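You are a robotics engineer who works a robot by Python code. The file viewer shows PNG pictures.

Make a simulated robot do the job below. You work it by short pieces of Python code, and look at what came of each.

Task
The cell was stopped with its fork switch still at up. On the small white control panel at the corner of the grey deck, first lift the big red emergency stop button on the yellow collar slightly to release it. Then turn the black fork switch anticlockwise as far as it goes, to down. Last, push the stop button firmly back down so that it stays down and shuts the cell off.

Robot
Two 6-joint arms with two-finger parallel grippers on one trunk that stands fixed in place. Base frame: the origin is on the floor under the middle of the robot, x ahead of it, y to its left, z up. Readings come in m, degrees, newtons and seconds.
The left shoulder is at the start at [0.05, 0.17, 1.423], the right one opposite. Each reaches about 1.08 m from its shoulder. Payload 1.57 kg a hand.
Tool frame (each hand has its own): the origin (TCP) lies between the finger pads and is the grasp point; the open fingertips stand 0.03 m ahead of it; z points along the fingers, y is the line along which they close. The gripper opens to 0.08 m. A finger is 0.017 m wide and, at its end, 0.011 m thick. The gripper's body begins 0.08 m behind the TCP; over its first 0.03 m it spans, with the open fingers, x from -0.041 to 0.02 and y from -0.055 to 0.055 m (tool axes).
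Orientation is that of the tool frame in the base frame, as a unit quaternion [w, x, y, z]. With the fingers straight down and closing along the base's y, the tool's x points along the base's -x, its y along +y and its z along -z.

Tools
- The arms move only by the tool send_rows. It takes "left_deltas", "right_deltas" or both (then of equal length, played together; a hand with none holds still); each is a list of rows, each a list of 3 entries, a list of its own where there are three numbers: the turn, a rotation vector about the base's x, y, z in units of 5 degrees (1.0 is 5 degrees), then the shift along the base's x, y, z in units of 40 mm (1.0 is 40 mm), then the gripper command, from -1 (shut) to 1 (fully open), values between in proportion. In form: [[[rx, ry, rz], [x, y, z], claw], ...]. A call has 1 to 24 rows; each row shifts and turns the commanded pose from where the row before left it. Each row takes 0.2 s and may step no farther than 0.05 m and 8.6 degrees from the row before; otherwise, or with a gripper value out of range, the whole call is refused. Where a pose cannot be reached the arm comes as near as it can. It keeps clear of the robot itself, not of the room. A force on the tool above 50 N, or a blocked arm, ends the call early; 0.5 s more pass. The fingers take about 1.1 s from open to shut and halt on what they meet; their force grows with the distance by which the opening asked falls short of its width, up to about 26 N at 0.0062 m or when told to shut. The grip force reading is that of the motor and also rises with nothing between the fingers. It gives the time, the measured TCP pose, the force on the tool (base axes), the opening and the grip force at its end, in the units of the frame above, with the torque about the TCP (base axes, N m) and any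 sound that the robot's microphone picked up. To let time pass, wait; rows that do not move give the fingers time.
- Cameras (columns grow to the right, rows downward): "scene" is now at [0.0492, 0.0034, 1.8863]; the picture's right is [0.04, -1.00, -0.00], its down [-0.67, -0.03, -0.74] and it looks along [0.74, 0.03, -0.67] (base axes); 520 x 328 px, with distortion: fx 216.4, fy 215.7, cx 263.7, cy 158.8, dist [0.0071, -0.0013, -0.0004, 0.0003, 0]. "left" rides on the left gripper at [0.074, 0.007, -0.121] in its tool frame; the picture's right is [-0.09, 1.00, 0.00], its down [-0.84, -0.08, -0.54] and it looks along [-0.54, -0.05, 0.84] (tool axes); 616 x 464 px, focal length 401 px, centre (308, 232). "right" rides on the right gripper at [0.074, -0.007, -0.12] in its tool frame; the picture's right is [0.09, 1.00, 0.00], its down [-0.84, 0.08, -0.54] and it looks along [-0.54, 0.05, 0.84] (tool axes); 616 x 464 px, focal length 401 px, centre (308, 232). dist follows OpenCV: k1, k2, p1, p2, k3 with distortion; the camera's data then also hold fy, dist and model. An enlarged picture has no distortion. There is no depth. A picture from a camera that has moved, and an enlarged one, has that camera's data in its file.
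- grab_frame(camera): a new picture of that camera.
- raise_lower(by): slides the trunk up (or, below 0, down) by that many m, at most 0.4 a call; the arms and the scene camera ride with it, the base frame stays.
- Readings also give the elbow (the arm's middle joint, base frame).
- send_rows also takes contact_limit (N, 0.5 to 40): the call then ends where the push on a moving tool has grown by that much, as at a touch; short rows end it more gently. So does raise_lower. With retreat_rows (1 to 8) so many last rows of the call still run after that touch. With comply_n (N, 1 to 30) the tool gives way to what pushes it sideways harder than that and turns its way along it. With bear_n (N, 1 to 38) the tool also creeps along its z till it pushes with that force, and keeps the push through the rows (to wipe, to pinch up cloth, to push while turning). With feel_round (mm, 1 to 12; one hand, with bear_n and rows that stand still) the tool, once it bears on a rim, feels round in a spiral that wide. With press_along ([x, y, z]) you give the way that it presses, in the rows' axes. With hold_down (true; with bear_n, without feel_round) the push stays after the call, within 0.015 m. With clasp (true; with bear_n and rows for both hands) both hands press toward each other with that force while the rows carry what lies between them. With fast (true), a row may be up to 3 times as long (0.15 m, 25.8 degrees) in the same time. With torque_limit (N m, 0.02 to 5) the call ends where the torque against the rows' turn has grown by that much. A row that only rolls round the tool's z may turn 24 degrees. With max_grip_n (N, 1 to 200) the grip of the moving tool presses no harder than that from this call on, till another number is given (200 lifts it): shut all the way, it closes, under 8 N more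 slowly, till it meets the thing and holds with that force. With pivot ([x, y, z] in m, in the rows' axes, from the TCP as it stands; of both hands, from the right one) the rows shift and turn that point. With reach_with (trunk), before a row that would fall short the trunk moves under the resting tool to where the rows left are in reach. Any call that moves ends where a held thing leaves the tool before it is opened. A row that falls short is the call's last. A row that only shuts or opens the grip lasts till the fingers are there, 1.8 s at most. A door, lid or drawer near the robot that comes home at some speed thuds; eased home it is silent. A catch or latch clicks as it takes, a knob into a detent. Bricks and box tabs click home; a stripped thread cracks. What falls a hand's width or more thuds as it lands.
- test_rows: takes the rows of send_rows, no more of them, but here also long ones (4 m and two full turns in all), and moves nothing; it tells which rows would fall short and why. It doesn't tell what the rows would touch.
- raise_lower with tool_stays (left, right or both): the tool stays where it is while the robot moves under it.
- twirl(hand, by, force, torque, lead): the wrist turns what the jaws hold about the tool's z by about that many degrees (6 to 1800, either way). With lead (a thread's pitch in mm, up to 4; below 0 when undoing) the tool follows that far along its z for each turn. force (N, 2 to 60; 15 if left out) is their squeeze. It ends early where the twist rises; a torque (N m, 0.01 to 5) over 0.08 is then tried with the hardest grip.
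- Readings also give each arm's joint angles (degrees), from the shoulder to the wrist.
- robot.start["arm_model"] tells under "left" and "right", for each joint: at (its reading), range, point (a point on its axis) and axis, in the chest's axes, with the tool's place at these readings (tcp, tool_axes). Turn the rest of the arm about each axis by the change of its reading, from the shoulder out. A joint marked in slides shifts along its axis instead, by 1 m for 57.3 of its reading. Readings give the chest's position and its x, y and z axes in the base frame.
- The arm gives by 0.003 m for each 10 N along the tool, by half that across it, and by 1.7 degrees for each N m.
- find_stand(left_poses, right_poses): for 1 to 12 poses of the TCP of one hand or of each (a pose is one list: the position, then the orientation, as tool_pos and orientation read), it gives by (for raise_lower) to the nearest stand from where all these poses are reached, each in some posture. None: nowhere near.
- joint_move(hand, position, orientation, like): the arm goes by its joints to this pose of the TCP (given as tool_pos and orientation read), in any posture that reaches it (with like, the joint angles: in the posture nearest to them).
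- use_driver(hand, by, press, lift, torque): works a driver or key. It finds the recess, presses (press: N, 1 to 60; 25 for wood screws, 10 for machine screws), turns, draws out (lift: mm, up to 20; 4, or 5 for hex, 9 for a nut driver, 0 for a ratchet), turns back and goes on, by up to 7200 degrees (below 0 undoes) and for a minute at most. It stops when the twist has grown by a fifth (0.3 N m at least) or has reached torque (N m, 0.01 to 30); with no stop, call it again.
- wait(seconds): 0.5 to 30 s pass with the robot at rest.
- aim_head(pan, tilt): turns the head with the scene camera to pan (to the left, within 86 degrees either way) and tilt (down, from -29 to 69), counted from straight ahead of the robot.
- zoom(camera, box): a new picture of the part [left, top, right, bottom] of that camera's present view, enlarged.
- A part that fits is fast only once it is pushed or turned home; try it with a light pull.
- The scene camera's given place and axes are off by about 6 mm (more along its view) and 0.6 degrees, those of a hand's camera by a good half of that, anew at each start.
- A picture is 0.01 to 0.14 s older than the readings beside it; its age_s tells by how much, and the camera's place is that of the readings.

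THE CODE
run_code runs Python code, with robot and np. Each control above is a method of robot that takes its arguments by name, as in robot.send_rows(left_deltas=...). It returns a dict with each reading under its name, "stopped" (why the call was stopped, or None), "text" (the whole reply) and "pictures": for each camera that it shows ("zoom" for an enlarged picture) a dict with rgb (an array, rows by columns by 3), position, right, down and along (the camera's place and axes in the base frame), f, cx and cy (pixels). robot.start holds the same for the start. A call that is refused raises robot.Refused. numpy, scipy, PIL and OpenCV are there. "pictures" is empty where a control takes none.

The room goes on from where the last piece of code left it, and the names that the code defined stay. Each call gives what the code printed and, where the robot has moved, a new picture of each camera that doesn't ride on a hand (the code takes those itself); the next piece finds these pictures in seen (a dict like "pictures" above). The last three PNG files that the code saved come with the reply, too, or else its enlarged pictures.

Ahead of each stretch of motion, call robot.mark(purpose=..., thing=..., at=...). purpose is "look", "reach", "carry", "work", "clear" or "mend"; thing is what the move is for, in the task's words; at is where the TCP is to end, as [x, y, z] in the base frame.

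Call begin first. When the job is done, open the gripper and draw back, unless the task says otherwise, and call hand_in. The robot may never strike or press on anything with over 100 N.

Request:
begin()

```text
The code runs in /workdir/runs/start0.
time: 0.0
left_tool_pos: [0.7942, 0.1699, 1.2017]
left_orientation: [0.0, 0.0, 1.0, 0.0]
left_ft_force: [-0.4, -0.1, 0.8]
left_ft_torque: [-0.05, -0.01, 0.0]
left_grip_width: 0.0802
left_grip_force: 0.1
left_joint angles: [0.0, 0.0, 8.9, 10.7, 0.0, -90.0, 0.0]
left_elbow: [0.6925, 0.1697, 1.4221]
right_tool_pos: [0.6796, -0.33, 1.2011]
right_orientation: [0.0, 0.0, 1.0, 0.0]
right_ft_force: [-0.6, -0.5, -0.4]
right_ft_torque: [-0.01, -0.02, 0.02]
right_grip_width: 0.0801
right_grip_force: 0.1
right_joint angles: [14.3, 0.0, 6.4, 7.9, 0.0, -90.0, -14.3]
right_elbow: [0.5796, -0.3062, 1.4245]
trunk travel left (down, up): [-0.928, 0.042]
chest position: [0.0013, -0.0006, 1.4219]
chest axes: [[1.0, 0.0, -0.0008], [0.0, 1.0, 0.0002], [0.0008, -0.0002, 1.0]]
head pan, tilt: [2.5, 42.2]
at 0 s; pictures: scene
```

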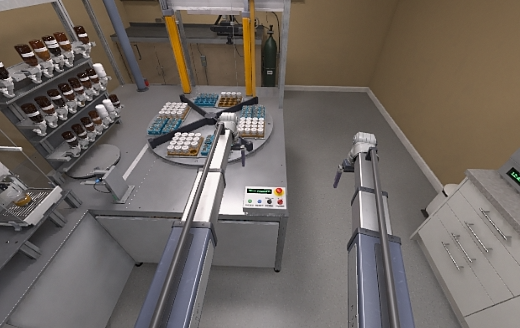

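```python
from PIL import Image
print(robot.start.keys())
print(robot.start['arm_model'])
z=robot.zoom(camera="scene",box=[230,172,300,222])
p=z['pictures']['zoom']
print({k:v for k,v in p.items() if k!='rgb'},p['rgb'].shape)
Image.fromarray(p['rgb']).save('z0.png')
z0=p
l=robot.grab_frame(camera='left')['pictures']['left']
r=robot.grab_frame(camera='right')['pictures']['right']
Image.fromarray(l['rgb']).save('l0.png');Image.fromarray(r['rgb']).save('r0.png')
print({k:v for k,v in l.items() if k!='rgb'})
print({k:v for k,v in r.items() if k!='rgb'})
l0=l;r0=r
```

```text
dict_keys(['stopped', 'text', 'time', 'left_tool_pos', 'left_orientation', 'left_ft_force', 'left_ft_torque', 'left_grip_width', 'left_grip_force', 'left_joint angles', 'left_elbow', 'right_tool_pos', 'right_orientation', 'right_ft_force', 'right_ft_torque', 'right_grip_width', 'right_grip_force', 'right_joint angles', 'right_elbow', 'trunk travel left (down, up)', 'chest position', 'chest axes', 'head pan, tilt', 'pictures', 'arm_model'])
{'left': {'at': [0.0, 0.0, 8.92, 10.71, 0.0, -90.0, 0.0], 'range': [[-107.0, 107.0], [0.0, 0.0], [0.0, 14.0], [0.0, 14.0], [-164.0, 164.0], [-115.0, 115.0], [-172.0, 172.0]], 'point': [[0.049, 0.1703, -0.1093], [0.0489, 0.1703, 0.0007], [0.4845, 0.1703, 0.001], [0.6915, 0.1703, 0.0012], [0.6915, 0.1703, 0.0012], [0.7915, 0.1703, 0.0013], [0.7915, 0.1703, -0.0637]], 'axis': [[-0.0008, 0.0002, 1.0], [0.0, 0.0, 0.0], [1.0, 0.0, 0.0008], [1.0, 0.0, 0.0008], [-1.0, 0.0, -0.0008], [0.0, -1.0, 0.0002], [-0.0007, 0.0002, 1.0]], 'slides': [False, False, True, True, False, False, False], 'tcp': [0.7916, 0.1703, -0.2187], 'tool_axes': [[-1.0, 0.0, -0.0007], [0.0, 1.0, -0.0002], [0.0007, -0.0002, -1.0]]}, 'right': {'at': [14.34, 0.0, 6.37, 7.88, 0.0, -90.0, -14.34], 'range': [[-107.0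, 107.0], [0.0, 0.0], [0.0, 14.0], [0.0, 14.0], [-164.0, 164.0], [-115.0, 115.0], [-172.0, 172.0]], 'point': [[0.049, -0.1697, -0.1092], [0.0489, -0.1697, 0.0008], [0.4278, -0.2665, 0.0011], [0.5804, -0.3055, 0.0012], [0.5804, -0.3055, 0.0012], [0.6773, -0.3303, 0.0013], [0.6773, -0.3303, -0.0637]], 'axis': [[0.0008, -0.0002, -1.0], [0.0, 0.0, 0.0], [0.9689, -0.2476, 0.0008], [0.9689, -0.2476, 0.0008], [0.9689, -0.2476, 0.0008], [-0.2476, -0.9689, 0.0001], [0.0008, -0.0003, -1.0]], 'slides': [False, False, True, True, False, False, False], 'tcp': [0.6774, -0.3304, -0.2187], 'tool_axes': [[-1.0, 0.0001, -0.0008], [0.0, 1.0, -0.0003], [0.0008, -0.0003, -1.0]]}}
{'position': array([0.0492, 0.0034, 1.8863]), 'right': array([ 4.280e-02, -9.991e-01, -3.000e-04]), 'down': array([-0.6717, -0.0286, -0.7403]), 'along': array([ 0.7396,  0.0318, -0.6723]), 'f': 1412.5, 'cx': 251.5, 'cy': -86.3, 'age_s': 0.022} (327, 520, 3)
{'position': array([0.72  , 0.1767, 1.3233]), 'right': array([ 9.160e-02,  9.958e-01, -5.000e-04]), 'down': array([ 0.8378, -0.0767,  0.5407]), 'along': array([ 0.5384, -0.05  , -0.8412]), 'f': 400.8, 'cx': 308.0, 'cy': 232.0, 'age_s': 0.031}
{'position': array([ 0.6055, -0.3386,  1.3219]), 'right': array([-9.300e-02,  9.957e-01,  8.000e-04]), 'down': array([0.8378, 0.0778, 0.5404]), 'along': array([ 0.5379,  0.0509, -0.8414]), 'f': 400.8, 'cx': 308.0, 'cy': 232.0, 'age_s': 0.052}
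at 0 s; pictures: z0.png, l0.png, r0.png
```

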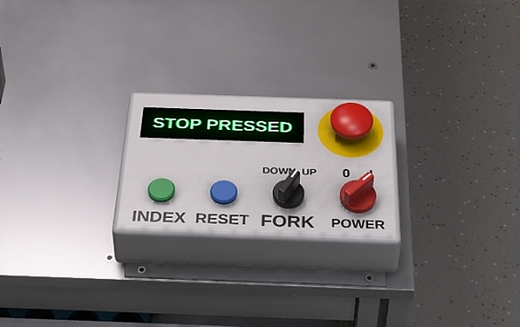

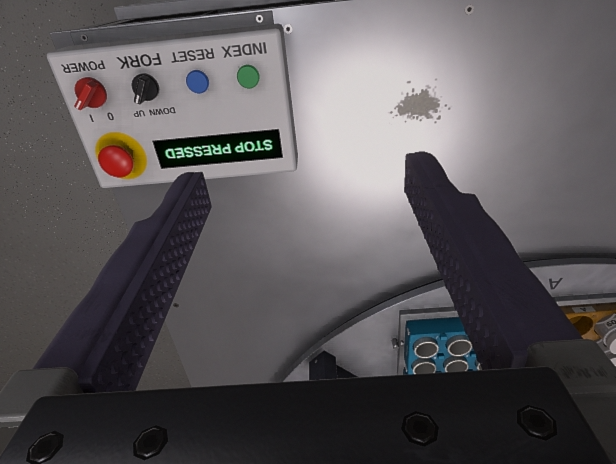

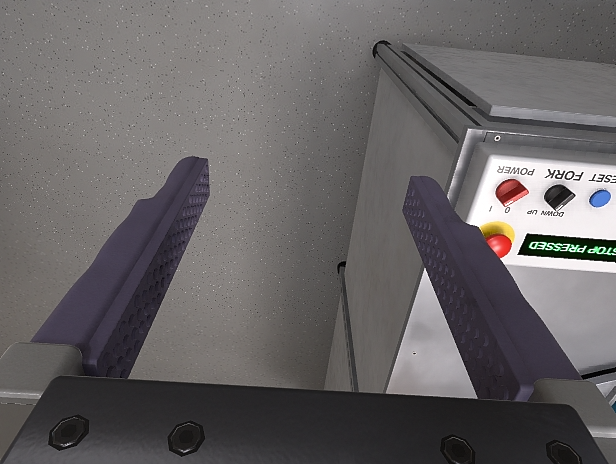

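```python
def zoom(c,box,name):
    p=robot.zoom(camera=c,box=box)['pictures']['zoom']
    Image.fromarray(p['rgb']).save(name)
    print(name,{k:v for k,v in p.items() if k!='rgb'},p['rgb'].shape)
    return p
zs=zoom('scene',[252,182,296,210],'zs.png')
zl=zoom('left',[45,55,205,185],'zl.png')
zr=zoom('right',[465,160,605,270],'zr.png')
```

```text
zs.png {'position': array([0.0492, 0.0034, 1.8863]), 'right': array([ 4.280e-02, -9.991e-01, -3.000e-04]), 'down': array([-0.6717, -0.0286, -0.7403]), 'along': array([ 0.7396,  0.0318, -0.6723]), 'f': 2522.3, 'cx': 140.0, 'cy': -271.0, 'age_s': 0.022} (327, 520, 3)
zl.png {'position': array([0.72  , 0.1767, 1.3233]), 'right': array([ 9.160e-02,  9.958e-01, -5.000e-04]), 'down': array([ 0.8378, -0.0767,  0.5407]), 'along': array([ 0.5384, -0.05  , -0.8412]), 'f': 1430.7, 'cx': 961.2, 'cy': 631.8, 'age_s': 0.031} (464, 616, 3)
zr.png {'position': array([ 0.6055, -0.3386,  1.3219]), 'right': array([-9.300e-02,  9.957e-01,  8.000e-04]), 'down': array([0.8378, 0.0778, 0.5404]), 'along': array([ 0.5379,  0.0509, -0.8414]), 'f': 1690.8, 'cx': -649.5, 'cy': 303.7, 'age_s': 0.052} (464, 616, 3)
at 0 s; pictures: zs.png, zl.png, zr.png
```

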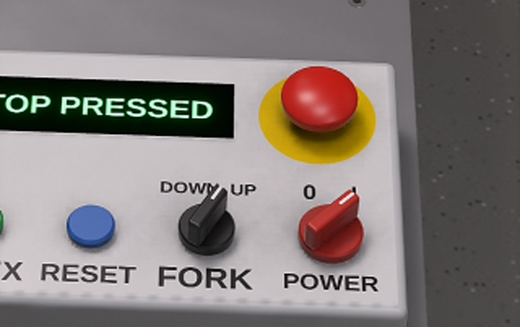

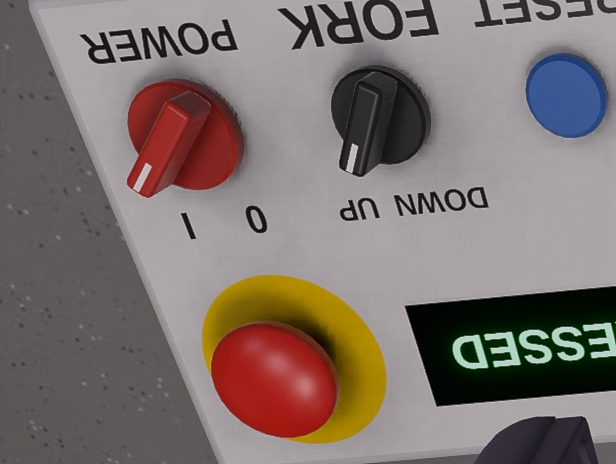

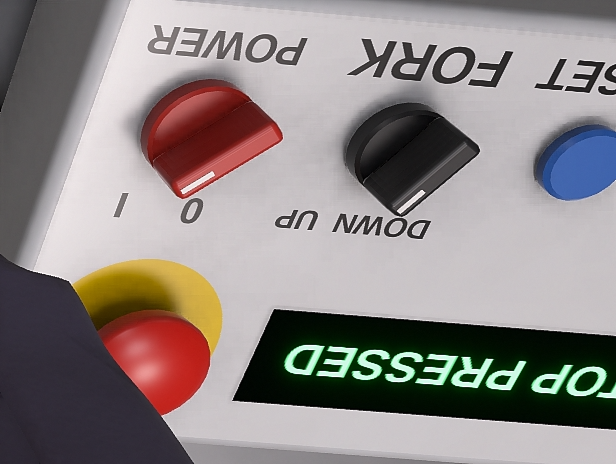

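```python
def ray(p,u,v):
    d=p['along']+p['right']*(u-p['cx'])/p['f']+p['down']*(v-p['cy'])/p['f']
    return np.array(p['position']),d/np.linalg.norm(d)
def tri(obs):
    A=np.zeros((3,3));b=np.zeros(3);R=[]
    for p,u,v in obs:
        o,d=ray(p,u,v);M=np.eye(3)-np.outer(d,d);A+=M;b+=M@o;R.append((o,M))
    x=np.linalg.solve(A,b)
    return x,[round(np.linalg.norm(M@(x-o))*1000,1) for o,M in R]
def proj(p,x):
    d=np.array(x)-p['position'];z=d@p['along']
    return np.array([p['cx']+p['f']*(d@p['right'])/z,p['cy']+p['f']*(d@p['down'])/z])
np.set_printoptions(precision=4,suppress=True)
F={'zero':[(309,192),(257,219),(191,210)],
'disp_near':[(233,138),(405,306),(273,309)],
'disp_far':[(234,84),(437,406),(233,400)],
'forkmark':[(215,194),(352,158),(412,201)],
'powmark':[(347,197),(141,178),(198,183)],
'blue':[(91,224),(565,97),(584,163)],
'estop':[(319,98),(274,380),(150,365)],
'I':[(354,193),(188,226),(121,206)],
'O_fork':[(192,278),(382,20),(488,70)],
'O_pow':[(305,282),(197,37),(259,50)]}
P={}
for k,o in F.items():
    a=tri([(p,*uv) for p,uv in zip((zs,zl,zr),o)])
    b=tri([(p,*uv) for p,uv in zip((zl,zr),o[1:])])
    P[k]=b[0]
    print(k,a,b)
```

```text
zero (array([ 0.8345, -0.0543,  0.8677]), [np.float64(7.7), np.float64(5.1), np.float64(3.7)]) (array([ 0.8349, -0.0585,  0.8714]), [np.float64(0.8), np.float64(0.8)])
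disp_near (array([ 0.8667, -0.0157,  0.8682]), [np.float64(7.8), np.float64(5.2), np.float64(3.8)]) (array([ 0.867 , -0.0201,  0.872 ]), [np.float64(0.9), np.float64(0.9)])
disp_far (array([ 0.9021, -0.0155,  0.8687]), [np.float64(7.8), np.float64(5.0), np.float64(3.9)]) (array([ 0.9024, -0.0197,  0.8724]), [np.float64(0.9), np.float64(0.9)])
forkmark (array([ 0.8131, -0.007 ,  0.892 ]), [np.float64(7.8), np.float64(5.5), np.float64(3.5)]) (array([ 0.8137, -0.0114,  0.8961]), [np.float64(0.7), np.float64(0.7)])
powmark (array([ 0.813 , -0.0712,  0.8929]), [np.float64(7.4), np.float64(4.9), np.float64(3.5)]) (array([ 0.8135, -0.0752,  0.8963]), [np.float64(0.7), np.float64(0.7)])
blue (array([0.8061, 0.0538, 0.8721]), [np.float64(7.1), np.float64(5.3), np.float64(2.9)]) (array([0.8063, 0.0492, 0.8763]), [np.float64(0.6), np.float64(0.6)])
estop (array([ 0.8808, -0.0584,  0.8857]), [np.float64(7.6), np.float64(4.9), np.float64(3.4)]) (array([ 0.8813, -0.0623,  0.8891]), [np.float64(0.4), np.float64(0.4)])
I (array([ 0.8345, -0.0766,  0.8685]), [np.float64(7.8), np.float64(5.0), np.float64(3.9)]) (array([ 0.835 , -0.0807,  0.8721]), [np.float64(1.0), np.float64(1.0)])
O_fork (array([0.7775, 0.0059, 0.8753]), [np.float64(6.9), np.float64(5.0), np.float64(3.3)]) (array([0.7788, 0.0033, 0.881 ]), [np.float64(0.2), np.float64(0.2)])
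O_pow (array([ 0.7808, -0.0527,  0.8667]), [np.float64(8.2), np.float64(5.6), np.float64(4.3)]) (array([ 0.7813, -0.0574,  0.8706]), [np.float64(1.4), np.float64(1.4)])
at 0 s; pictures: none, as the robot has not moved
```

```python
import cv2
def onz(p,u,v,z):
    o,d=ray(p,u,v);return o+d*(z-o[2])/d[2]
def ortho(p,z,x0,x1,y0,y1,s=4000):
    xs=np.arange(x1,x0,-1/s);ys=np.arange(y1,y0,-1/s)
    X,Y=np.meshgrid(xs,ys,indexing='ij')
    D=np.stack([X,Y,np.full_like(X,z)],-1)-p['position']
    Z=D@p['along'];U=p['cx']+p['f']*(D@p['right'])/Z;V=p['cy']+p['f']*(D@p['down'])/Z
    im=cv2.remap(p['rgb'],U.astype('f4'),V.astype('f4'),cv2.INTER_LINEAR)
    for x in np.arange(np.ceil(x0*100)/100,x1,0.01):
        r=int((x1-x)*s);cv2.line(im,(0,r),(8,r),(0,255,255),1);cv2.putText(im,f'{x:.2f}',(10,r+4),0,0.35,(0,255,255))
    for y in np.arange(np.ceil(y0*100)/100,y1,0.01):
        c=int((y1-y)*s);cv2.line(im,(c,0),(c,8),(0,255,255),1);cv2.putText(im,f'{y*100:.0f}',(c-6,20),0,0.35,(0,255,255))
    return im
a=np.hstack([ortho(p,0.872,0.77,0.925,-0.11,0.03) for p in (zl,zr)])
b=np.hstack([ortho(p,0.896,0.77,0.925,-0.11,0.03) for p in (zl,zr)])
Image.fromarray(a).save('a.png');Image.fromarray(b).save('b.png')
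for n,uv in dict(c1=(47,55),c2=(283,24),c3=(297,168),c4=(100,187)).items(): print(n,onz(l0,*uv,0.872))
print('screw',tri([(l0,56,37),(r0,497,138)]))
print('deck screw',tri([(l0,176,305),(r0,414,353)]))
print(robot.find_stand(left_poses=[[0.881,-0.062,0.906,0,0,1,0],[0.806,-0.006,0.91,0,0,1,0]]))
print(robot.test_rows(left_deltas=[[[0,0,0],[(0.881-0.7942)/.04,(-0.062-0.17)/.04,(0.98-1.2017)/.04],1]])['text'])
```

```text
c1 [ 0.7655 -0.1011  0.872 ]
c2 [0.7594 0.1476 0.872 ]
c3 [0.9156 0.145  0.872 ]
c4 [ 0.9186 -0.1027  0.872 ]
screw (array([ 0.7505, -0.0953,  0.8528]), [np.float64(0.7), np.float64(0.7)])
deck screw (array([ 1.1693, -0.0894,  0.8209]), [np.float64(1.6), np.float64(1.6)])
{'stopped': None, 'text': 'by: None', 'by': None, 'pictures': {}}
left hand would fall short: row 1 (row 1: the arm can't take that pose from this posture; short by 0.331 m and 0.0 degrees; no clear posture reaches the last pose from here; with reach_with the robot looks for a place from which the rows are in reach)
at 0 s; pictures: scene, a.png, b.png
```

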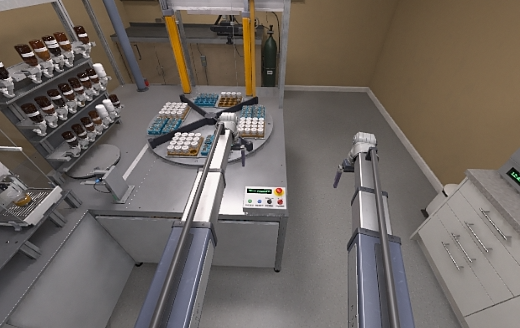

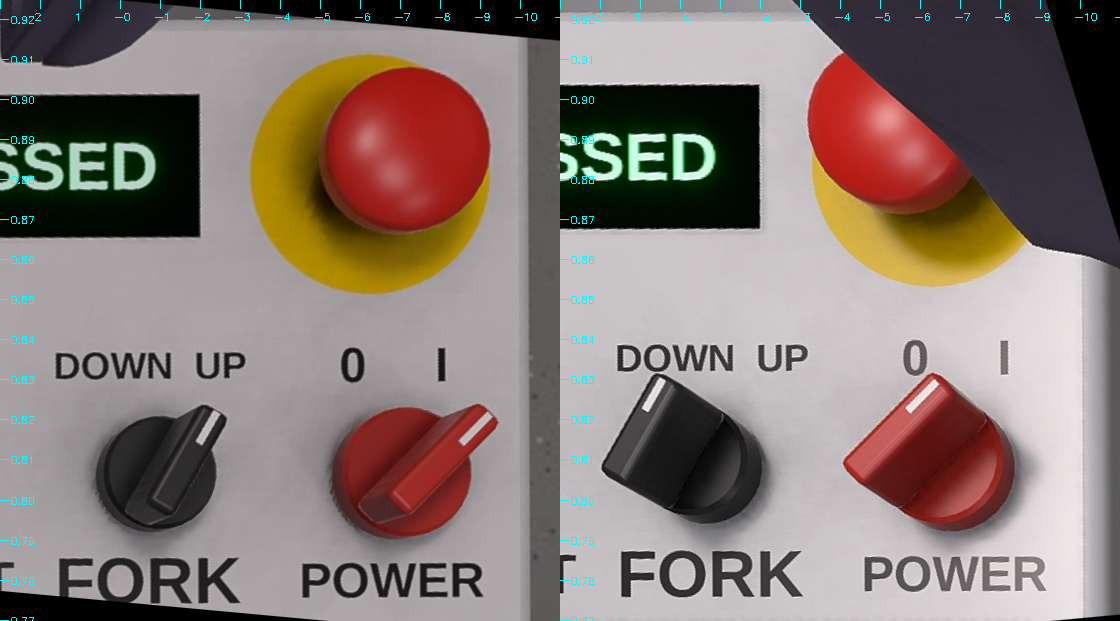

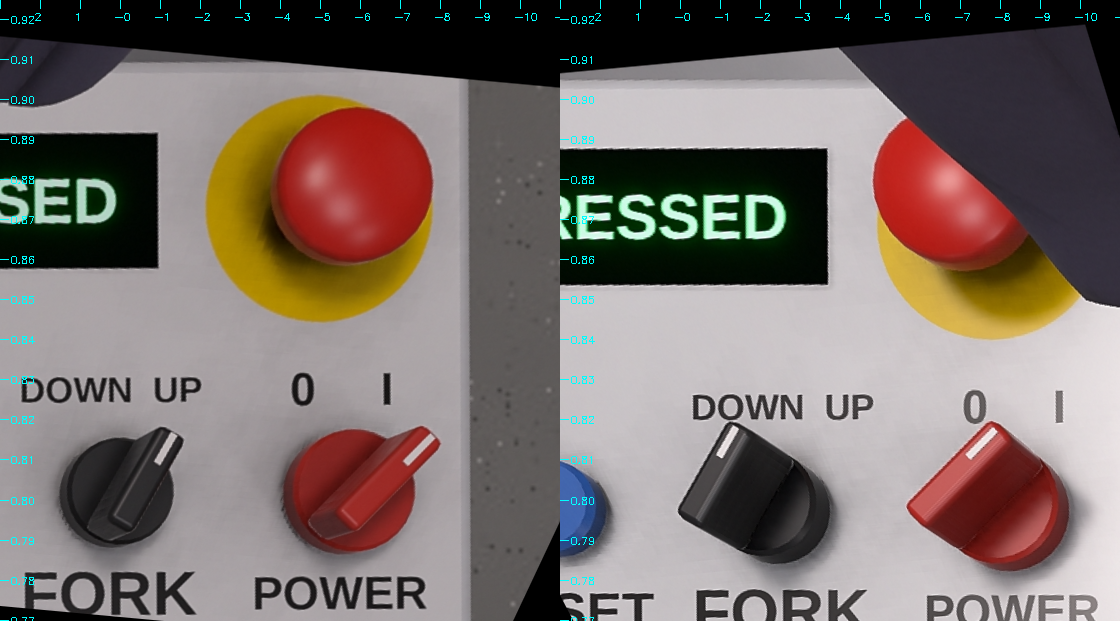

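```python
for h in ('left','right'):
    for pose in ([0.881,-0.062,0.906,0,0,1,0],[0.806,-0.006,0.91,0,0,1,0],[0.85,-0.062,0.906,0,0,1,0],[0.881,-0.062,1.2017,0,0,1,0],[0.79,0.17 if h=='left' else -0.2,0.906,0,0,1,0]):
        print(h,pose,robot.find_stand(**{h+'_poses':[pose]})['text'])
print(robot.test_rows(left_deltas=[[[0,0,0],[(0.881-0.7942)/.04,(-0.062-0.17)/.04,0],1]])['text'])
print(robot.test_rows(right_deltas=[[[0,0,0],[(0.881-0.6796)/.04,(-0.062+0.33)/.04,0],1]])['text'])
for dz in (-0.01,-0.03,-0.05,-0.08,-0.12):
    print(dz,robot.test_rows(left_deltas=[[[0,0,0],[0,0,dz/.04],1]])['text'])
```

```text
left [0.881, -0.062, 0.906, 0, 0, 1, 0] by: None
left [0.806, -0.006, 0.91, 0, 0, 1, 0] by: None
left [0.85, -0.062, 0.906, 0, 0, 1, 0] by: None
left [0.881, -0.062, 1.2017, 0, 0, 1, 0] by: None
left [0.79, 0.17, 0.906, 0, 0, 1, 0] by: None
right [0.881, -0.062, 0.906, 0, 0, 1, 0] by: None
right [0.806, -0.006, 0.91, 0, 0, 1, 0] by: None
right [0.85, -0.062, 0.906, 0, 0, 1, 0] by: None
right [0.881, -0.062, 1.2017, 0, 0, 1, 0] by: None
right [0.79, -0.2, 0.906, 0, 0, 1, 0] by: None
every row is in reach
every row is in reach
-0.01 left hand would fall short: row 1 (row 1: the arm can't take that pose from this posture; short by 0.01 m and 0.0 degrees; no clear posture reaches the last pose from here; with reach_with the robot looks for a place from which the rows are in reach)
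-0.03 left hand would fall short: row 1 (row 1: the arm can't take that pose from this posture; short by 0.03 m and 0.0 degrees; no clear posture reaches the last pose from here; with reach_with the robot looks for a place from which the rows are in reach)
-0.05 left hand would fall short: row 1 (row 1: the arm can't take that pose from this posture; short by 0.049 m and 0.0 degrees; the last pose is in reach with the trunk moved by -0.05 m; with reach_with the robot looks for a place from which the rows are in reach)
-0.08 left hand would fall short: row 1 (row 1: the arm can't take that pose from this posture; short by 0.079 m and 0.0 degrees; no clear posture reaches the last pose from here; with reach_with the robot looks for a place from which the rows are in reach)
-0.12 left hand would fall short: row 1 (row 1: the arm can't take that pose from this posture; short by 0.119 m and 0.0 degrees; no clear posture reaches the last pose from here; with reach_with the robot looks for a place from which the rows are in reach)
at 0 s; pictures: scene
```

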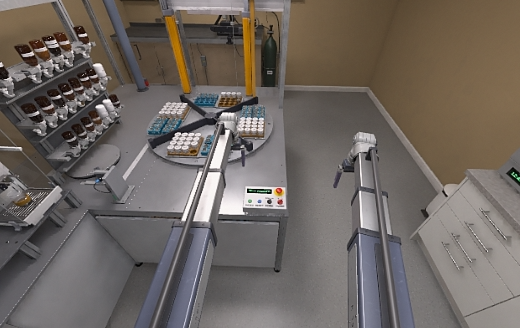

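```python
from scipy.spatial.transform import Rotation as Rot
S=dict(robot.start)
def R_of(q): return Rot.from_quat([q[1],q[2],q[3],q[0]])
R0=R_of([0,0,1,0])
def Ryaw(a): return Rot.from_euler('z',a,degrees=True)*R0
def claw(w): return float(np.clip(2*w/0.08-1,-1,1))
def show(r):
    global S
    S=r
    e=(R_of(r['left_orientation'])*R0.inv()).as_rotvec(degrees=True)
    print('t',r['time'],'stopped',r['stopped'],'pos',r['left_tool_pos'],'rot',e.round(1),'F',r['left_ft_force'],'T',r['left_ft_torque'],'w',r['left_grip_width'],'gf',r['left_grip_force'],{k:v for k,v in r.items() if 'sound' in k or 'heard' in k})
def rows_to(xy,yaw,w0,w1,n):
    d=np.array([xy[0]-S['left_tool_pos'][0],xy[1]-S['left_tool_pos'][1],0])
    rv=(Ryaw(yaw)*R_of(S['left_orientation']).inv()).as_rotvec(degrees=True); rv[:2]=0
    t=np.linspace(0,1,n+1);s=(1-np.cos(np.pi*t))/2
    return [[(rv*ds/5).tolist(),(d*ds/.04).tolist(),claw(w0+(w1-w0)*si)] for ds,si in zip(np.diff(s),s[1:])]
ES=np.array([0.882,-0.0625])
rows=rows_to(ES,-30,0.08,0.062,10)
print(robot.test_rows(left_deltas=rows)['text'])
robot.mark(purpose='reach',thing='red emergency stop button',at=[0.882,-0.0625,0.907])
show(robot.send_rows(left_deltas=rows))
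show(robot.raise_lower(by=0.96-S['left_tool_pos'][2]))
print(S['text'])
l1=robot.grab_frame(camera='left')['pictures']['left'];Image.fromarray(l1['rgb']).save('l1.png')
r1=robot.grab_frame(camera='right')['pictures']['right'];Image.fromarray(r1['rgb']).save('r1.png')
```

```text
every row is in reach
t 2.8 stopped None pos [0.8792, -0.0621, 1.202] rot [  0.1   0.  -29.8] F [-0.3, 1.1, 0.2] T [0.03, 0.0, 0.02] w 0.0609 gf 0.1 {}
t 6.0 stopped None pos [0.8801, -0.0626, 0.9599] rot [  0.1   0.  -29.8] F [0.2, -0.1, 0.6] T [-0.01, 0.0, 0.01] w 0.0609 gf 0.1 {}
time: 6.0
left_tool_pos: [0.8801, -0.0626, 0.9599]
left_orientation: [0.0, 0.257, 0.966, 0.001]
left_ft_force: [0.2, -0.1, 0.6]
left_ft_torque: [-0.01, 0.0, 0.01]
left_grip_width: 0.0609
left_grip_force: 0.1
left_joint angles: [-15.7, 0.0, 12.8, 13.6, -0.2, -89.9, -14.1]
left_elbow: [0.7836, -0.0355, 1.1808]
right_tool_pos: [0.6799, -0.331, 0.9592]
right_orientation: [-0.001, 0.0, 1.0, 0.001]
right_ft_force: [0.1, 0.2, -0.7]
right_ft_torque: [-0.03, 0.0, 0.01]
right_grip_width: 0.0801
right_grip_force: 0.1
right_joint angles: [14.3, 0.0, 6.4, 7.9, 0.0, -90.1, -14.3]
right_elbow: [0.5828, -0.3046, 1.1818]
trunk travel left (down, up): [-0.686, 0.284]
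chest position: [0.0005, -0.0009, 1.1803]
chest axes: [[1.0, 0.0, -0.0009], [0.0, 1.0, 0.0005], [0.0009, -0.0005, 1.0]]
head pan, tilt: [2.5, 42.2]
at 6 s; pictures: scene, l1.png, r1.png
```

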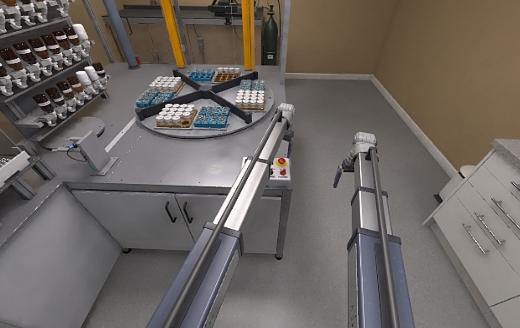

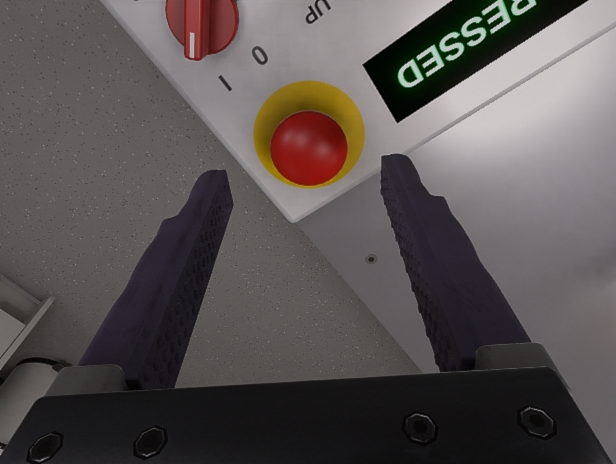

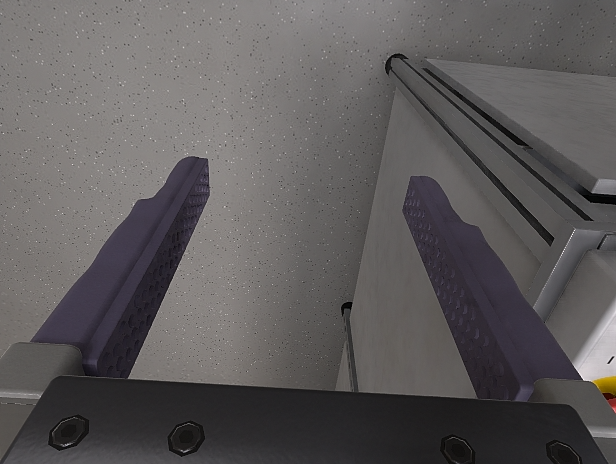

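```python
zl1=zoom('left',[190,30,430,210],'zl1.png')
zr1=zoom('right',[536,340,616,420],'zr1.png')
print('zero',tri([(zl,257,219),(zr,191,210),(l1,260.5,56)]))
print('dn',tri([(zl,405,306),(zr,273,309),(l1,362,65)]))
print('df',tri([(zl,437,406),(zr,233,400),(l1,397.5,123)]))
print('df L',tri([(zl,437,406),(l1,397.5,123)]))
print('pm',tri([(zl,141,178),(zr,198,183),(l1,193,44)]))
a=np.hstack([ortho(zl1,z,0.84,0.925,-0.11,0.0,5000) for z in (0.872,0.889)])
Image.fromarray(a).save('a.png')
Rt=R_of(S['left_orientation']).as_matrix();tp=np.array(S['left_tool_pos'])
for sy in (-1,1):
    for sx in (-1,1): print(proj(zl1,tp+Rt@[sx*0.0085,sy*0.0305,0.03]))
```

```text
zl1.png {'position': array([ 0.8195, -0.0206,  1.0811]), 'right': array([0.5739, 0.819 , 0.0036]), 'down': array([ 0.6865, -0.4835,  0.5432]), 'along': array([ 0.4466, -0.3092, -0.8396]), 'f': 1028.8, 'cx': 302.9, 'cy': 519.5, 'age_s': 0.022} (464, 616, 3)
zr1.png {'position': array([ 0.6076, -0.3381,  1.079 ]), 'right': array([-0.0926,  0.9957, -0.0003]), 'down': array([0.8375, 0.0781, 0.5409]), 'along': array([ 0.5386,  0.0498, -0.8411]), 'f': 2324.9, 'cx': -1170.4, 'cy': -626.4, 'age_s': 0.044} (464, 616, 3)
zero (array([ 0.8347, -0.0584,  0.8714]), [np.float64(0.7), np.float64(1.0), np.float64(0.3)])
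dn (array([ 0.8667, -0.0201,  0.8722]), [np.float64(0.7), np.float64(1.2), np.float64(0.5)])
df (array([ 0.9021, -0.0196,  0.8724]), [np.float64(0.7), np.float64(1.2), np.float64(0.5)])
df L (array([ 0.9016, -0.0195,  0.872 ]), [np.float64(0.1), np.float64(0.1)])
pm (array([ 0.8133, -0.0748,  0.8963]), [np.float64(0.4), np.float64(1.1), np.float64(0.8)])
[126.2823 455.4364]
[106.6378 362.6285]
[490.6176 425.7839]
[491.4629 329.5898]
at 6 s; pictures: zl1.png, zr1.png, a.png
```

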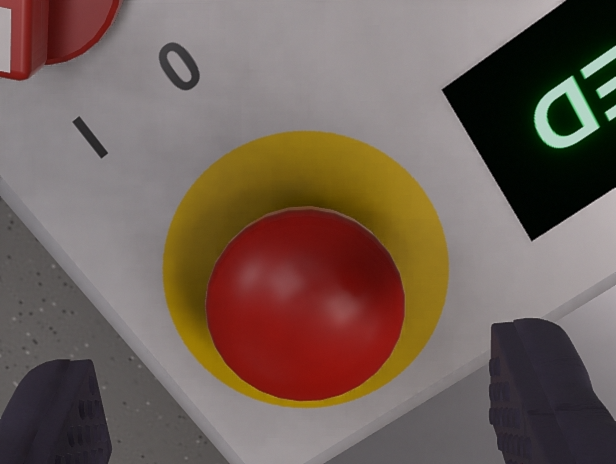

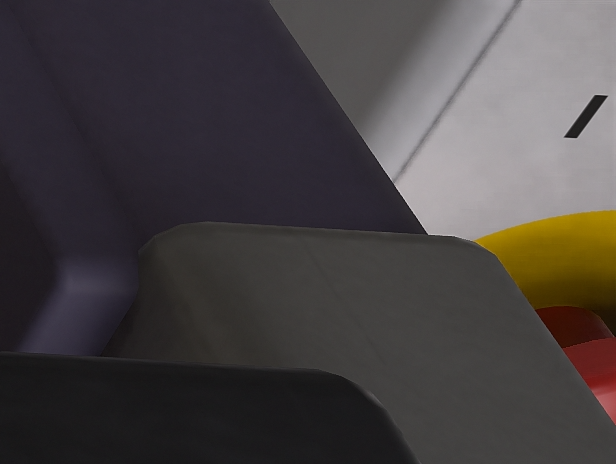

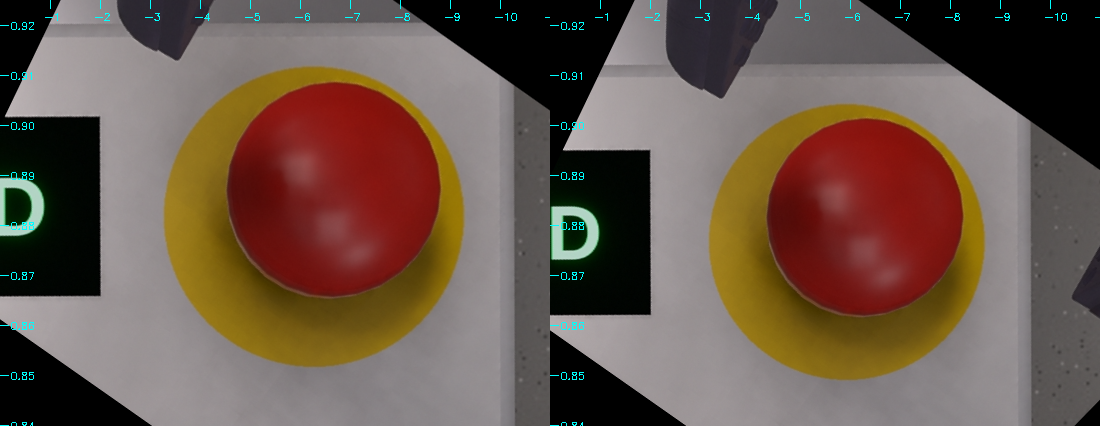

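```python
robot.mark(purpose='reach',thing='red emergency stop button',at=[0.8817,-0.0628,0.907])
show(robot.raise_lower(by=0.907-S['left_tool_pos'][2],contact_limit=8))
if S['stopped'] is None:
    d=np.array([0.8817,-0.0628])-S['left_tool_pos'][:2]
    show(robot.send_rows(left_deltas=[[[0,0,0],[d[0]/.04,d[1]/.04,0],claw(0.05)],[[0,0,0],[0,0,0],-1]]))
print(S['text'])
l2=robot.grab_frame(camera='left')['pictures']['left'];Image.fromarray(l2['rgb']).save('l2.png')
```

```text
t 9.9 stopped None pos [0.8797, -0.0617, 0.9071] rot [  0.1   0.  -29.8] F [-0.6, -0.1, -0.1] T [0.01, 0.0, -0.01] w 0.0609 gf 0.2 {}
t 11.0 stopped None pos [0.8828, -0.0621, 0.9067] rot [  0.1   0.1 -29.8] F [3.1, 1.2, 2.1] T [-0.09, -0.03, 0.23] w 0.0385 gf 26.6 {}
time: 11.0
left_tool_pos: [0.8828, -0.0621, 0.9067]
left_orientation: [-0.001, 0.257, 0.966, 0.001]
left_ft_force: [3.1, 1.2, 2.1]
left_ft_torque: [-0.09, -0.03, 0.23]
left_grip_width: 0.0385
left_grip_force: 26.6
left_joint angles: [-15.6, 0.0, 12.9, 13.6, -0.1, -89.9, -14.2]
left_elbow: [0.7849, -0.037, 1.1252]
right_tool_pos: [0.6789, -0.3306, 0.9072]
right_orientation: [-0.001, 0.0, 1.0, 0.0]
right_ft_force: [-0.1, 0.8, 0.0]
right_ft_torque: [-0.02, -0.01, -0.01]
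right_grip_width: 0.0801
right_grip_force: 0.0
right_joint angles: [14.3, 0.0, 6.4, 7.9, 0.0, -90.0, -14.3]
right_elbow: [0.5798, -0.3057, 1.1297]
left joints allow a turn about the tool's z of: [150.0, -180.0]
trunk travel left (down, up): [-0.633, 0.337]
chest position: [0.0014, -0.0001, 1.1258]
chest axes: [[1.0, 0.0001, -0.001], [-0.0001, 1.0, 0.0004], [0.001, -0.0004, 1.0]]
head pan, tilt: [2.5, 42.2]
at 11 s; pictures: scene, l2.png
```

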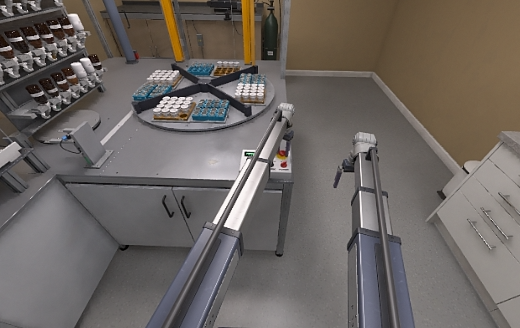

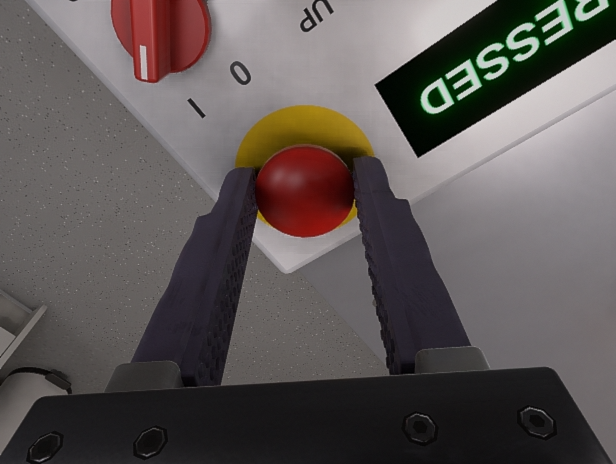

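```python
robot.mark(purpose='work',thing='red emergency stop button',at=[0.882,-0.0625,0.916])
show(robot.raise_lower(by=0.009,contact_limit=25))
print(S['text'])
l3=robot.grab_frame(camera='left')['pictures']['left'];Image.fromarray(l3['rgb']).save('l3.png')
zs3=zoom('scene',[235,135,305,185],'zs3.png')
```

```text
t 12.3 stopped the force on the tool changed by as much as was asked; the commanded pose is now the measured one pos [0.8835, -0.063, 0.9126] rot [  0.1   0.1 -29.8] F [0.7, 2.0, -0.7] T [-0.01, -0.03, 0.0] w 0.0383 gf 25.8 {'heard': 'click'}
time: 12.3
left_tool_pos: [0.8835, -0.063, 0.9126]
left_orientation: [-0.001, 0.257, 0.966, 0.001]
left_ft_force: [0.7, 2.0, -0.7]
left_ft_torque: [-0.01, -0.03, 0.0]
left_grip_width: 0.0383
left_grip_force: 25.8
left_joint angles: [-15.6, 0.0, 13.0, 13.6, -0.1, -90.0, -14.2]
left_elbow: [0.7867, -0.0366, 1.1332]
right_tool_pos: [0.6795, -0.331, 0.9116]
right_orientation: [-0.001, 0.0, 1.0, 0.0]
right_ft_force: [0.7, -0.4, 0.0]
right_ft_torque: [0.01, 0.0, -0.01]
right_grip_width: 0.0801
right_grip_force: 0.1
right_joint angles: [14.4, 0.0, 6.4, 7.9, 0.0, -90.0, -14.4]
right_elbow: [0.58, -0.3037, 1.1309]
trunk travel left (down, up): [-0.639, 0.331]
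chest position: [-0.0, -0.0004, 1.1344]
chest axes: [[1.0, 0.0, -0.0011], [0.0, 1.0, 0.0004], [0.0011, -0.0004, 1.0]]
head pan, tilt: [2.5, 42.2]
heard: click
stopped: the force on the tool changed by as much as was asked; the commanded pose is now the measured one
zs3.png {'position': array([0.0494, 0.0031, 1.5976]), 'right': array([ 0.0428, -0.9991, -0.0004]), 'down': array([-0.6719, -0.0285, -0.7401]), 'along': array([ 0.7394,  0.032 , -0.6725]), 'f': 1414.8, 'cx': 218.7, 'cy': 155.7, 'age_s': 0.025} (327, 520, 3)
at 12 s; pictures: scene, l3.png, zs3.png
```

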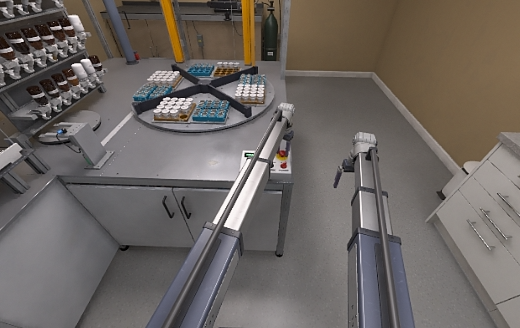

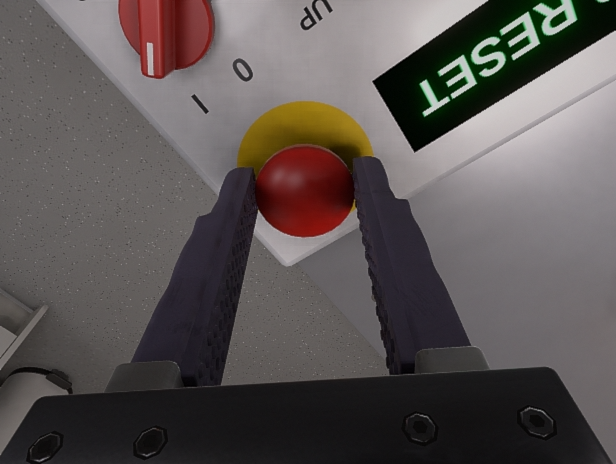

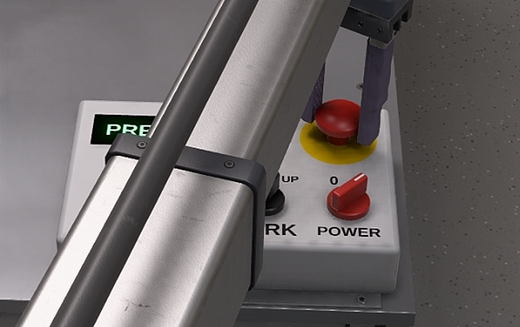

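```python
robot.mark(purpose='clear',thing='red emergency stop button',at=[0.883,-0.063,0.94])
show(robot.send_rows(left_deltas=[[[0,0,0],[0,0,0],claw(0.054)]]))
show(robot.raise_lower(by=0.941-S['left_tool_pos'][2]))
FK=np.array([0.8062,-0.007])
robot.mark(purpose='reach',thing='black fork switch',at=[0.8062,-0.007,0.913])
show(robot.send_rows(left_deltas=rows_to(FK,-30,0.054,0.032,6)))
l4=robot.grab_frame(camera='left')['pictures']['left'];Image.fromarray(l4['rgb']).save('l4.png')
zl4=zoom('left',[220,80,400,215],'zl4.png')
a=np.hstack([ortho(zl4,z,0.78,0.835,-0.035,0.02,7000) for z in (0.872,0.878,0.896)])
Image.fromarray(a).save('a.png')
```

```text
t 13.2 stopped None pos [0.8827, -0.0627, 0.9139] rot [  0.2   0.1 -29.8] F [-0.2, -0.4, 0.7] T [0.0, 0.0, -0.03] w 0.0542 gf 0.0 {}
t 14.3 stopped None pos [0.8824, -0.0624, 0.9391] rot [  0.2   0.1 -29.8] F [0.6, -0.5, 0.1] T [-0.02, 0.02, 0.04] w 0.0542 gf 0.0 {}
t 16.3 stopped None pos [0.8072, -0.0072, 0.9388] rot [  0.2   0.2 -29.8] F [0.1, -0.4, 0.5] T [-0.04, -0.02, 0.01] w 0.0333 gf 0.0 {}
zl4.png {'position': array([0.7478, 0.0353, 1.0615]), 'right': array([0.5757, 0.8176, 0.    ]), 'down': array([ 0.6901, -0.4859,  0.5363]), 'along': array([ 0.4385, -0.3087, -0.844 ]), 'f': 1371.8, 'cx': 301.2, 'cy': 521.2, 'age_s': 0.027} (464, 616, 3)
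at 16 s; pictures: scene, l4.png, zl4.png, a.png
```

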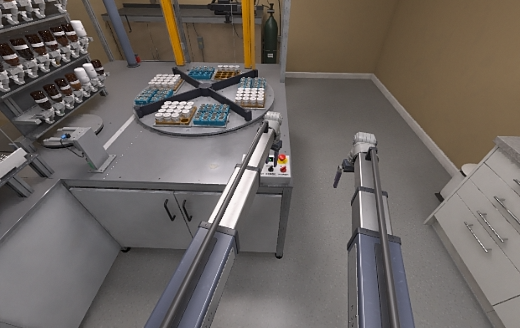

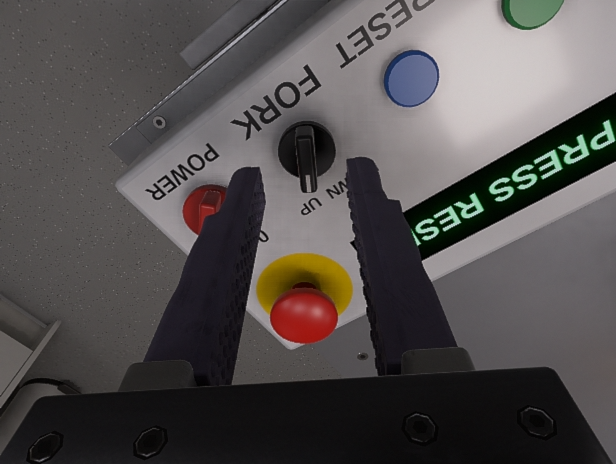

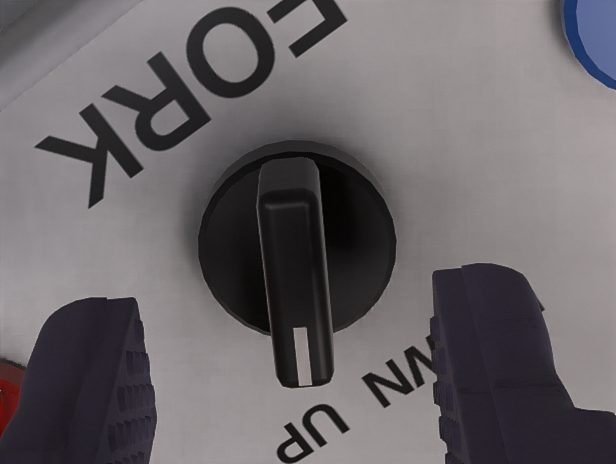

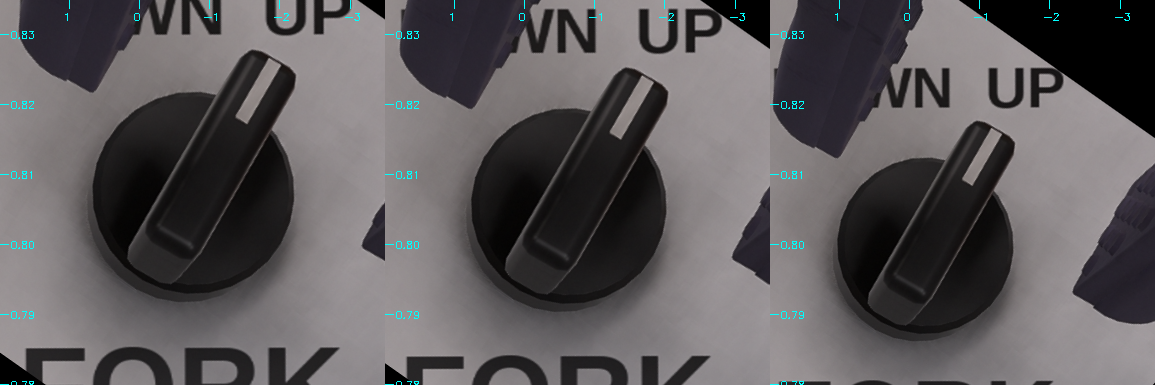

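```python
FK=np.array([0.8057,-0.0062])
robot.mark(purpose='reach',thing='black fork switch',at=[0.8057,-0.0062,0.913])
show(robot.raise_lower(by=0.913-S['left_tool_pos'][2],contact_limit=8))
if S['stopped'] is None:
    d=FK-S['left_tool_pos'][:2]
    print(d)
    d*=0.7
    show(robot.send_rows(left_deltas=[[[0,0,0],[d[0]/.04,d[1]/.04,0],claw(0.022)],[[0,0,0],[0,0,0],-1]]))
print(S['text'])
l5=robot.grab_frame(camera='left')['pictures']['left'];Image.fromarray(l5['rgb']).save('l5.png')
```

```text
t 18.7 stopped None pos [0.8069, -0.0069, 0.9144] rot [  0.2   0.2 -29.8] F [0.5, -0.1, -0.8] T [-0.01, 0.02, -0.01] w 0.0333 gf 0.1 {}
[-0.0012  0.0007]
t 20.0 stopped None pos [0.8043, -0.0069, 0.9142] rot [  0.3  -0.3 -29.8] F [1.1, 1.9, 0.9] T [0.0, -0.01, -0.01] w 0.0078 gf 26.0 {}
time: 20.0
left_tool_pos: [0.8043, -0.0069, 0.9142]
left_orientation: [0.003, 0.257, 0.966, 0.003]
left_ft_force: [1.1, 1.9, 0.9]
left_ft_torque: [0.0, -0.01, -0.01]
left_grip_width: 0.0078
left_grip_force: 26.0
left_joint angles: [-13.2, 0.0, 10.4, 11.0, -0.4, -89.8, -16.6]
left_elbow: [0.7085, 0.0158, 1.1387]
right_tool_pos: [0.6788, -0.3316, 0.9146]
right_orientation: [-0.001, 0.0, 1.0, 0.0]
right_ft_force: [0.1, 0.7, 1.4]
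right_ft_torque: [0.0, 0.04, -0.05]
right_grip_width: 0.0801
right_grip_force: 0.0
right_joint angles: [14.3, 0.0, 6.4, 7.9, 0.0, -90.0, -14.3]
right_elbow: [0.581, -0.3064, 1.1366]
left joints allow a turn about the tool's z of: [150.0, -190.0]
trunk travel left (down, up): [-0.64, 0.33]
chest position: [0.0013, -0.0006, 1.1355]
chest axes: [[1.0, 0.0001, -0.0008], [-0.0001, 1.0, 0.0003], [0.0008, -0.0003, 1.0]]
head pan, tilt: [2.5, 42.2]
at 20 s; pictures: scene, l5.png
```

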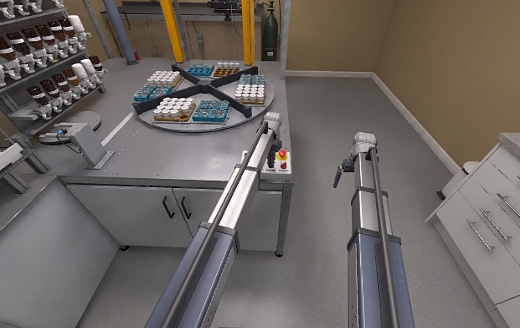

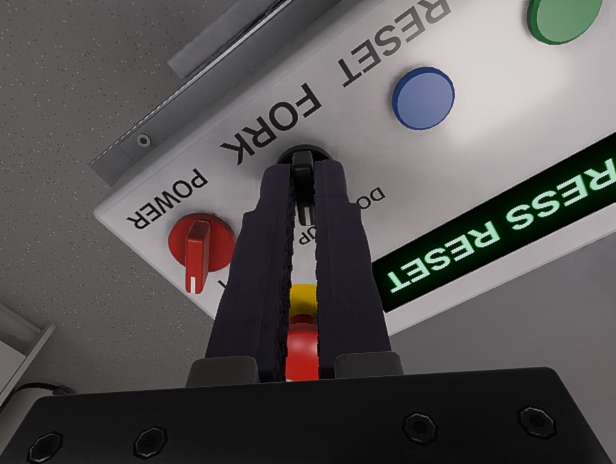

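```python
robot.mark(purpose='work',thing='black fork switch',at=[0.8055,-0.0062,0.914])
steps=[3,5]+[6]*7+[4,3,3,2,2,2]
print(sum(steps))
rows=[[[0,0,s/5],[0,0,0],-1] for s in steps]
show(robot.send_rows(left_deltas=rows,torque_limit=0.35,pivot=[0.0007,0.0005,0]))
print(S['text'])
l6=robot.grab_frame(camera='left')['pictures']['left'];Image.fromarray(l6['rgb']).save('l6.png')
```

```text
66
t 23.2 stopped stopped in row 14 (left hand): the torque grew by the amount asked; the commanded pose is now the measured one pos [0.8056, -0.0087, 0.9147] rot [ 0.  -0.1 30.1] F [0.9, -1.6, 0.5] T [-0.07, 0.02, -0.25] w 0.0078 gf 26.1 {'heard': 'click'}
time: 23.2
left_tool_pos: [0.8056, -0.0087, 0.9147]
left_orientation: [0.001, -0.26, 0.966, 0.0]
left_ft_force: [0.9, -1.6, 0.5]
left_ft_torque: [-0.07, 0.02, -0.25]
left_grip_width: 0.0078
left_grip_force: 26.1
left_joint angles: [-13.3, 0.0, 10.5, 11.0, 0.0, -90.0, 43.5]
left_elbow: [0.7062, 0.014, 1.1372]
right_tool_pos: [0.6788, -0.3318, 0.9146]
right_orientation: [-0.001, 0.0, 1.0, 0.0]
right_ft_force: [-0.7, 1.3, -0.3]
right_ft_torque: [0.01, -0.02, -0.01]
right_grip_width: 0.0801
right_grip_force: 0.1
right_joint angles: [14.3, 0.0, 6.4, 7.9, 0.0, -90.0, -14.3]
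right_elbow: [0.581, -0.3064, 1.1366]
left joints allow a turn about the tool's z of: [210.0, -120.0]
trunk travel left (down, up): [-0.641, 0.329]
chest position: [0.0013, -0.0009, 1.1355]
chest axes: [[1.0, 0.0001, -0.0009], [-0.0001, 1.0, 0.0006], [0.0009, -0.0006, 1.0]]
head pan, tilt: [2.5, 42.2]
heard: click
stopped in row 14 (left hand): the torque grew by the amount asked; the commanded pose is now the measured one
at 24 s; pictures: scene, l6.png
```

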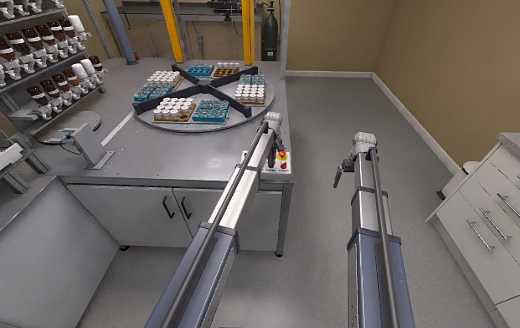

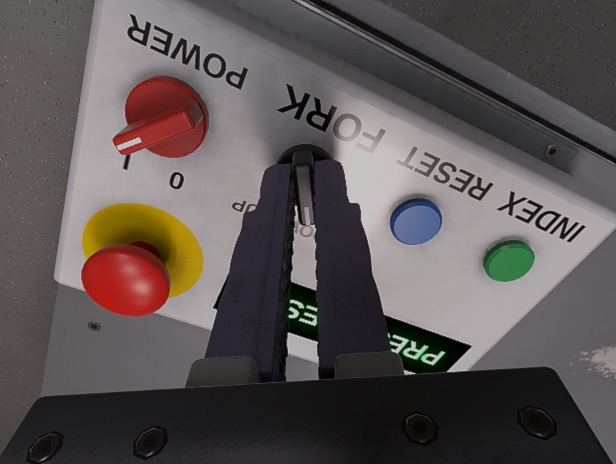

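```python
robot.mark(purpose='clear',thing='black fork switch',at=[0.8056,-0.008,0.949])
show(robot.send_rows(left_deltas=[[[0,0,0],[0,0,0],claw(0.025)]]))
show(robot.raise_lower(by=0.950-S['left_tool_pos'][2]))
zl7=zoom('left',[200,70,420,235],'zl7.png')
robot.mark(purpose='reach',thing='red emergency stop button',at=[0.882,-0.0627,0.949])
show(robot.send_rows(left_deltas=rows_to([0.8825,-0.0627],30,0.025,0.0,6)))
l8=robot.grab_frame(camera='left')['pictures']['left'];Image.fromarray(l8['rgb']).save('l8.png')
a=np.hstack([ortho(zl7,z,0.78,0.845,-0.035,0.025,7000) for z in (0.872,0.896)])
Image.fromarray(a).save('a.png')
```

```text
t 25.1 stopped None pos [0.8055, -0.0084, 0.9147] rot [ 0.  -0.1 30.1] F [-0.2, 0.7, -0.5] T [-0.02, 0.02, -0.02] w 0.025 gf 0.1 {}
t 26.0 stopped None pos [0.8058, -0.0078, 0.9496] rot [ 0.  -0.1 30.1] F [0.1, 0.2, 0.5] T [0.01, 0.01, 0.0] w 0.025 gf 0.1 {}
zl7.png {'position': array([ 0.7397, -0.0389,  1.0728]), 'right': array([-0.4228,  0.9062,  0.0003]), 'down': array([0.7619, 0.3553, 0.5416]), 'along': array([ 0.4907,  0.2293, -0.8406]), 'f': 1122.4, 'cx': 302.4, 'cy': 454.6, 'age_s': 0.028} (464, 616, 3)
t 27.6 stopped None pos [0.8815, -0.0626, 0.9491] rot [ 0.2  0.1 30.2] F [-0.1, 0.9, -0.6] T [0.0, -0.03, 0.0] w 0.0001 gf 20.4 {}
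at 28 s; pictures: scene, zl7.png, l8.png, a.png
```

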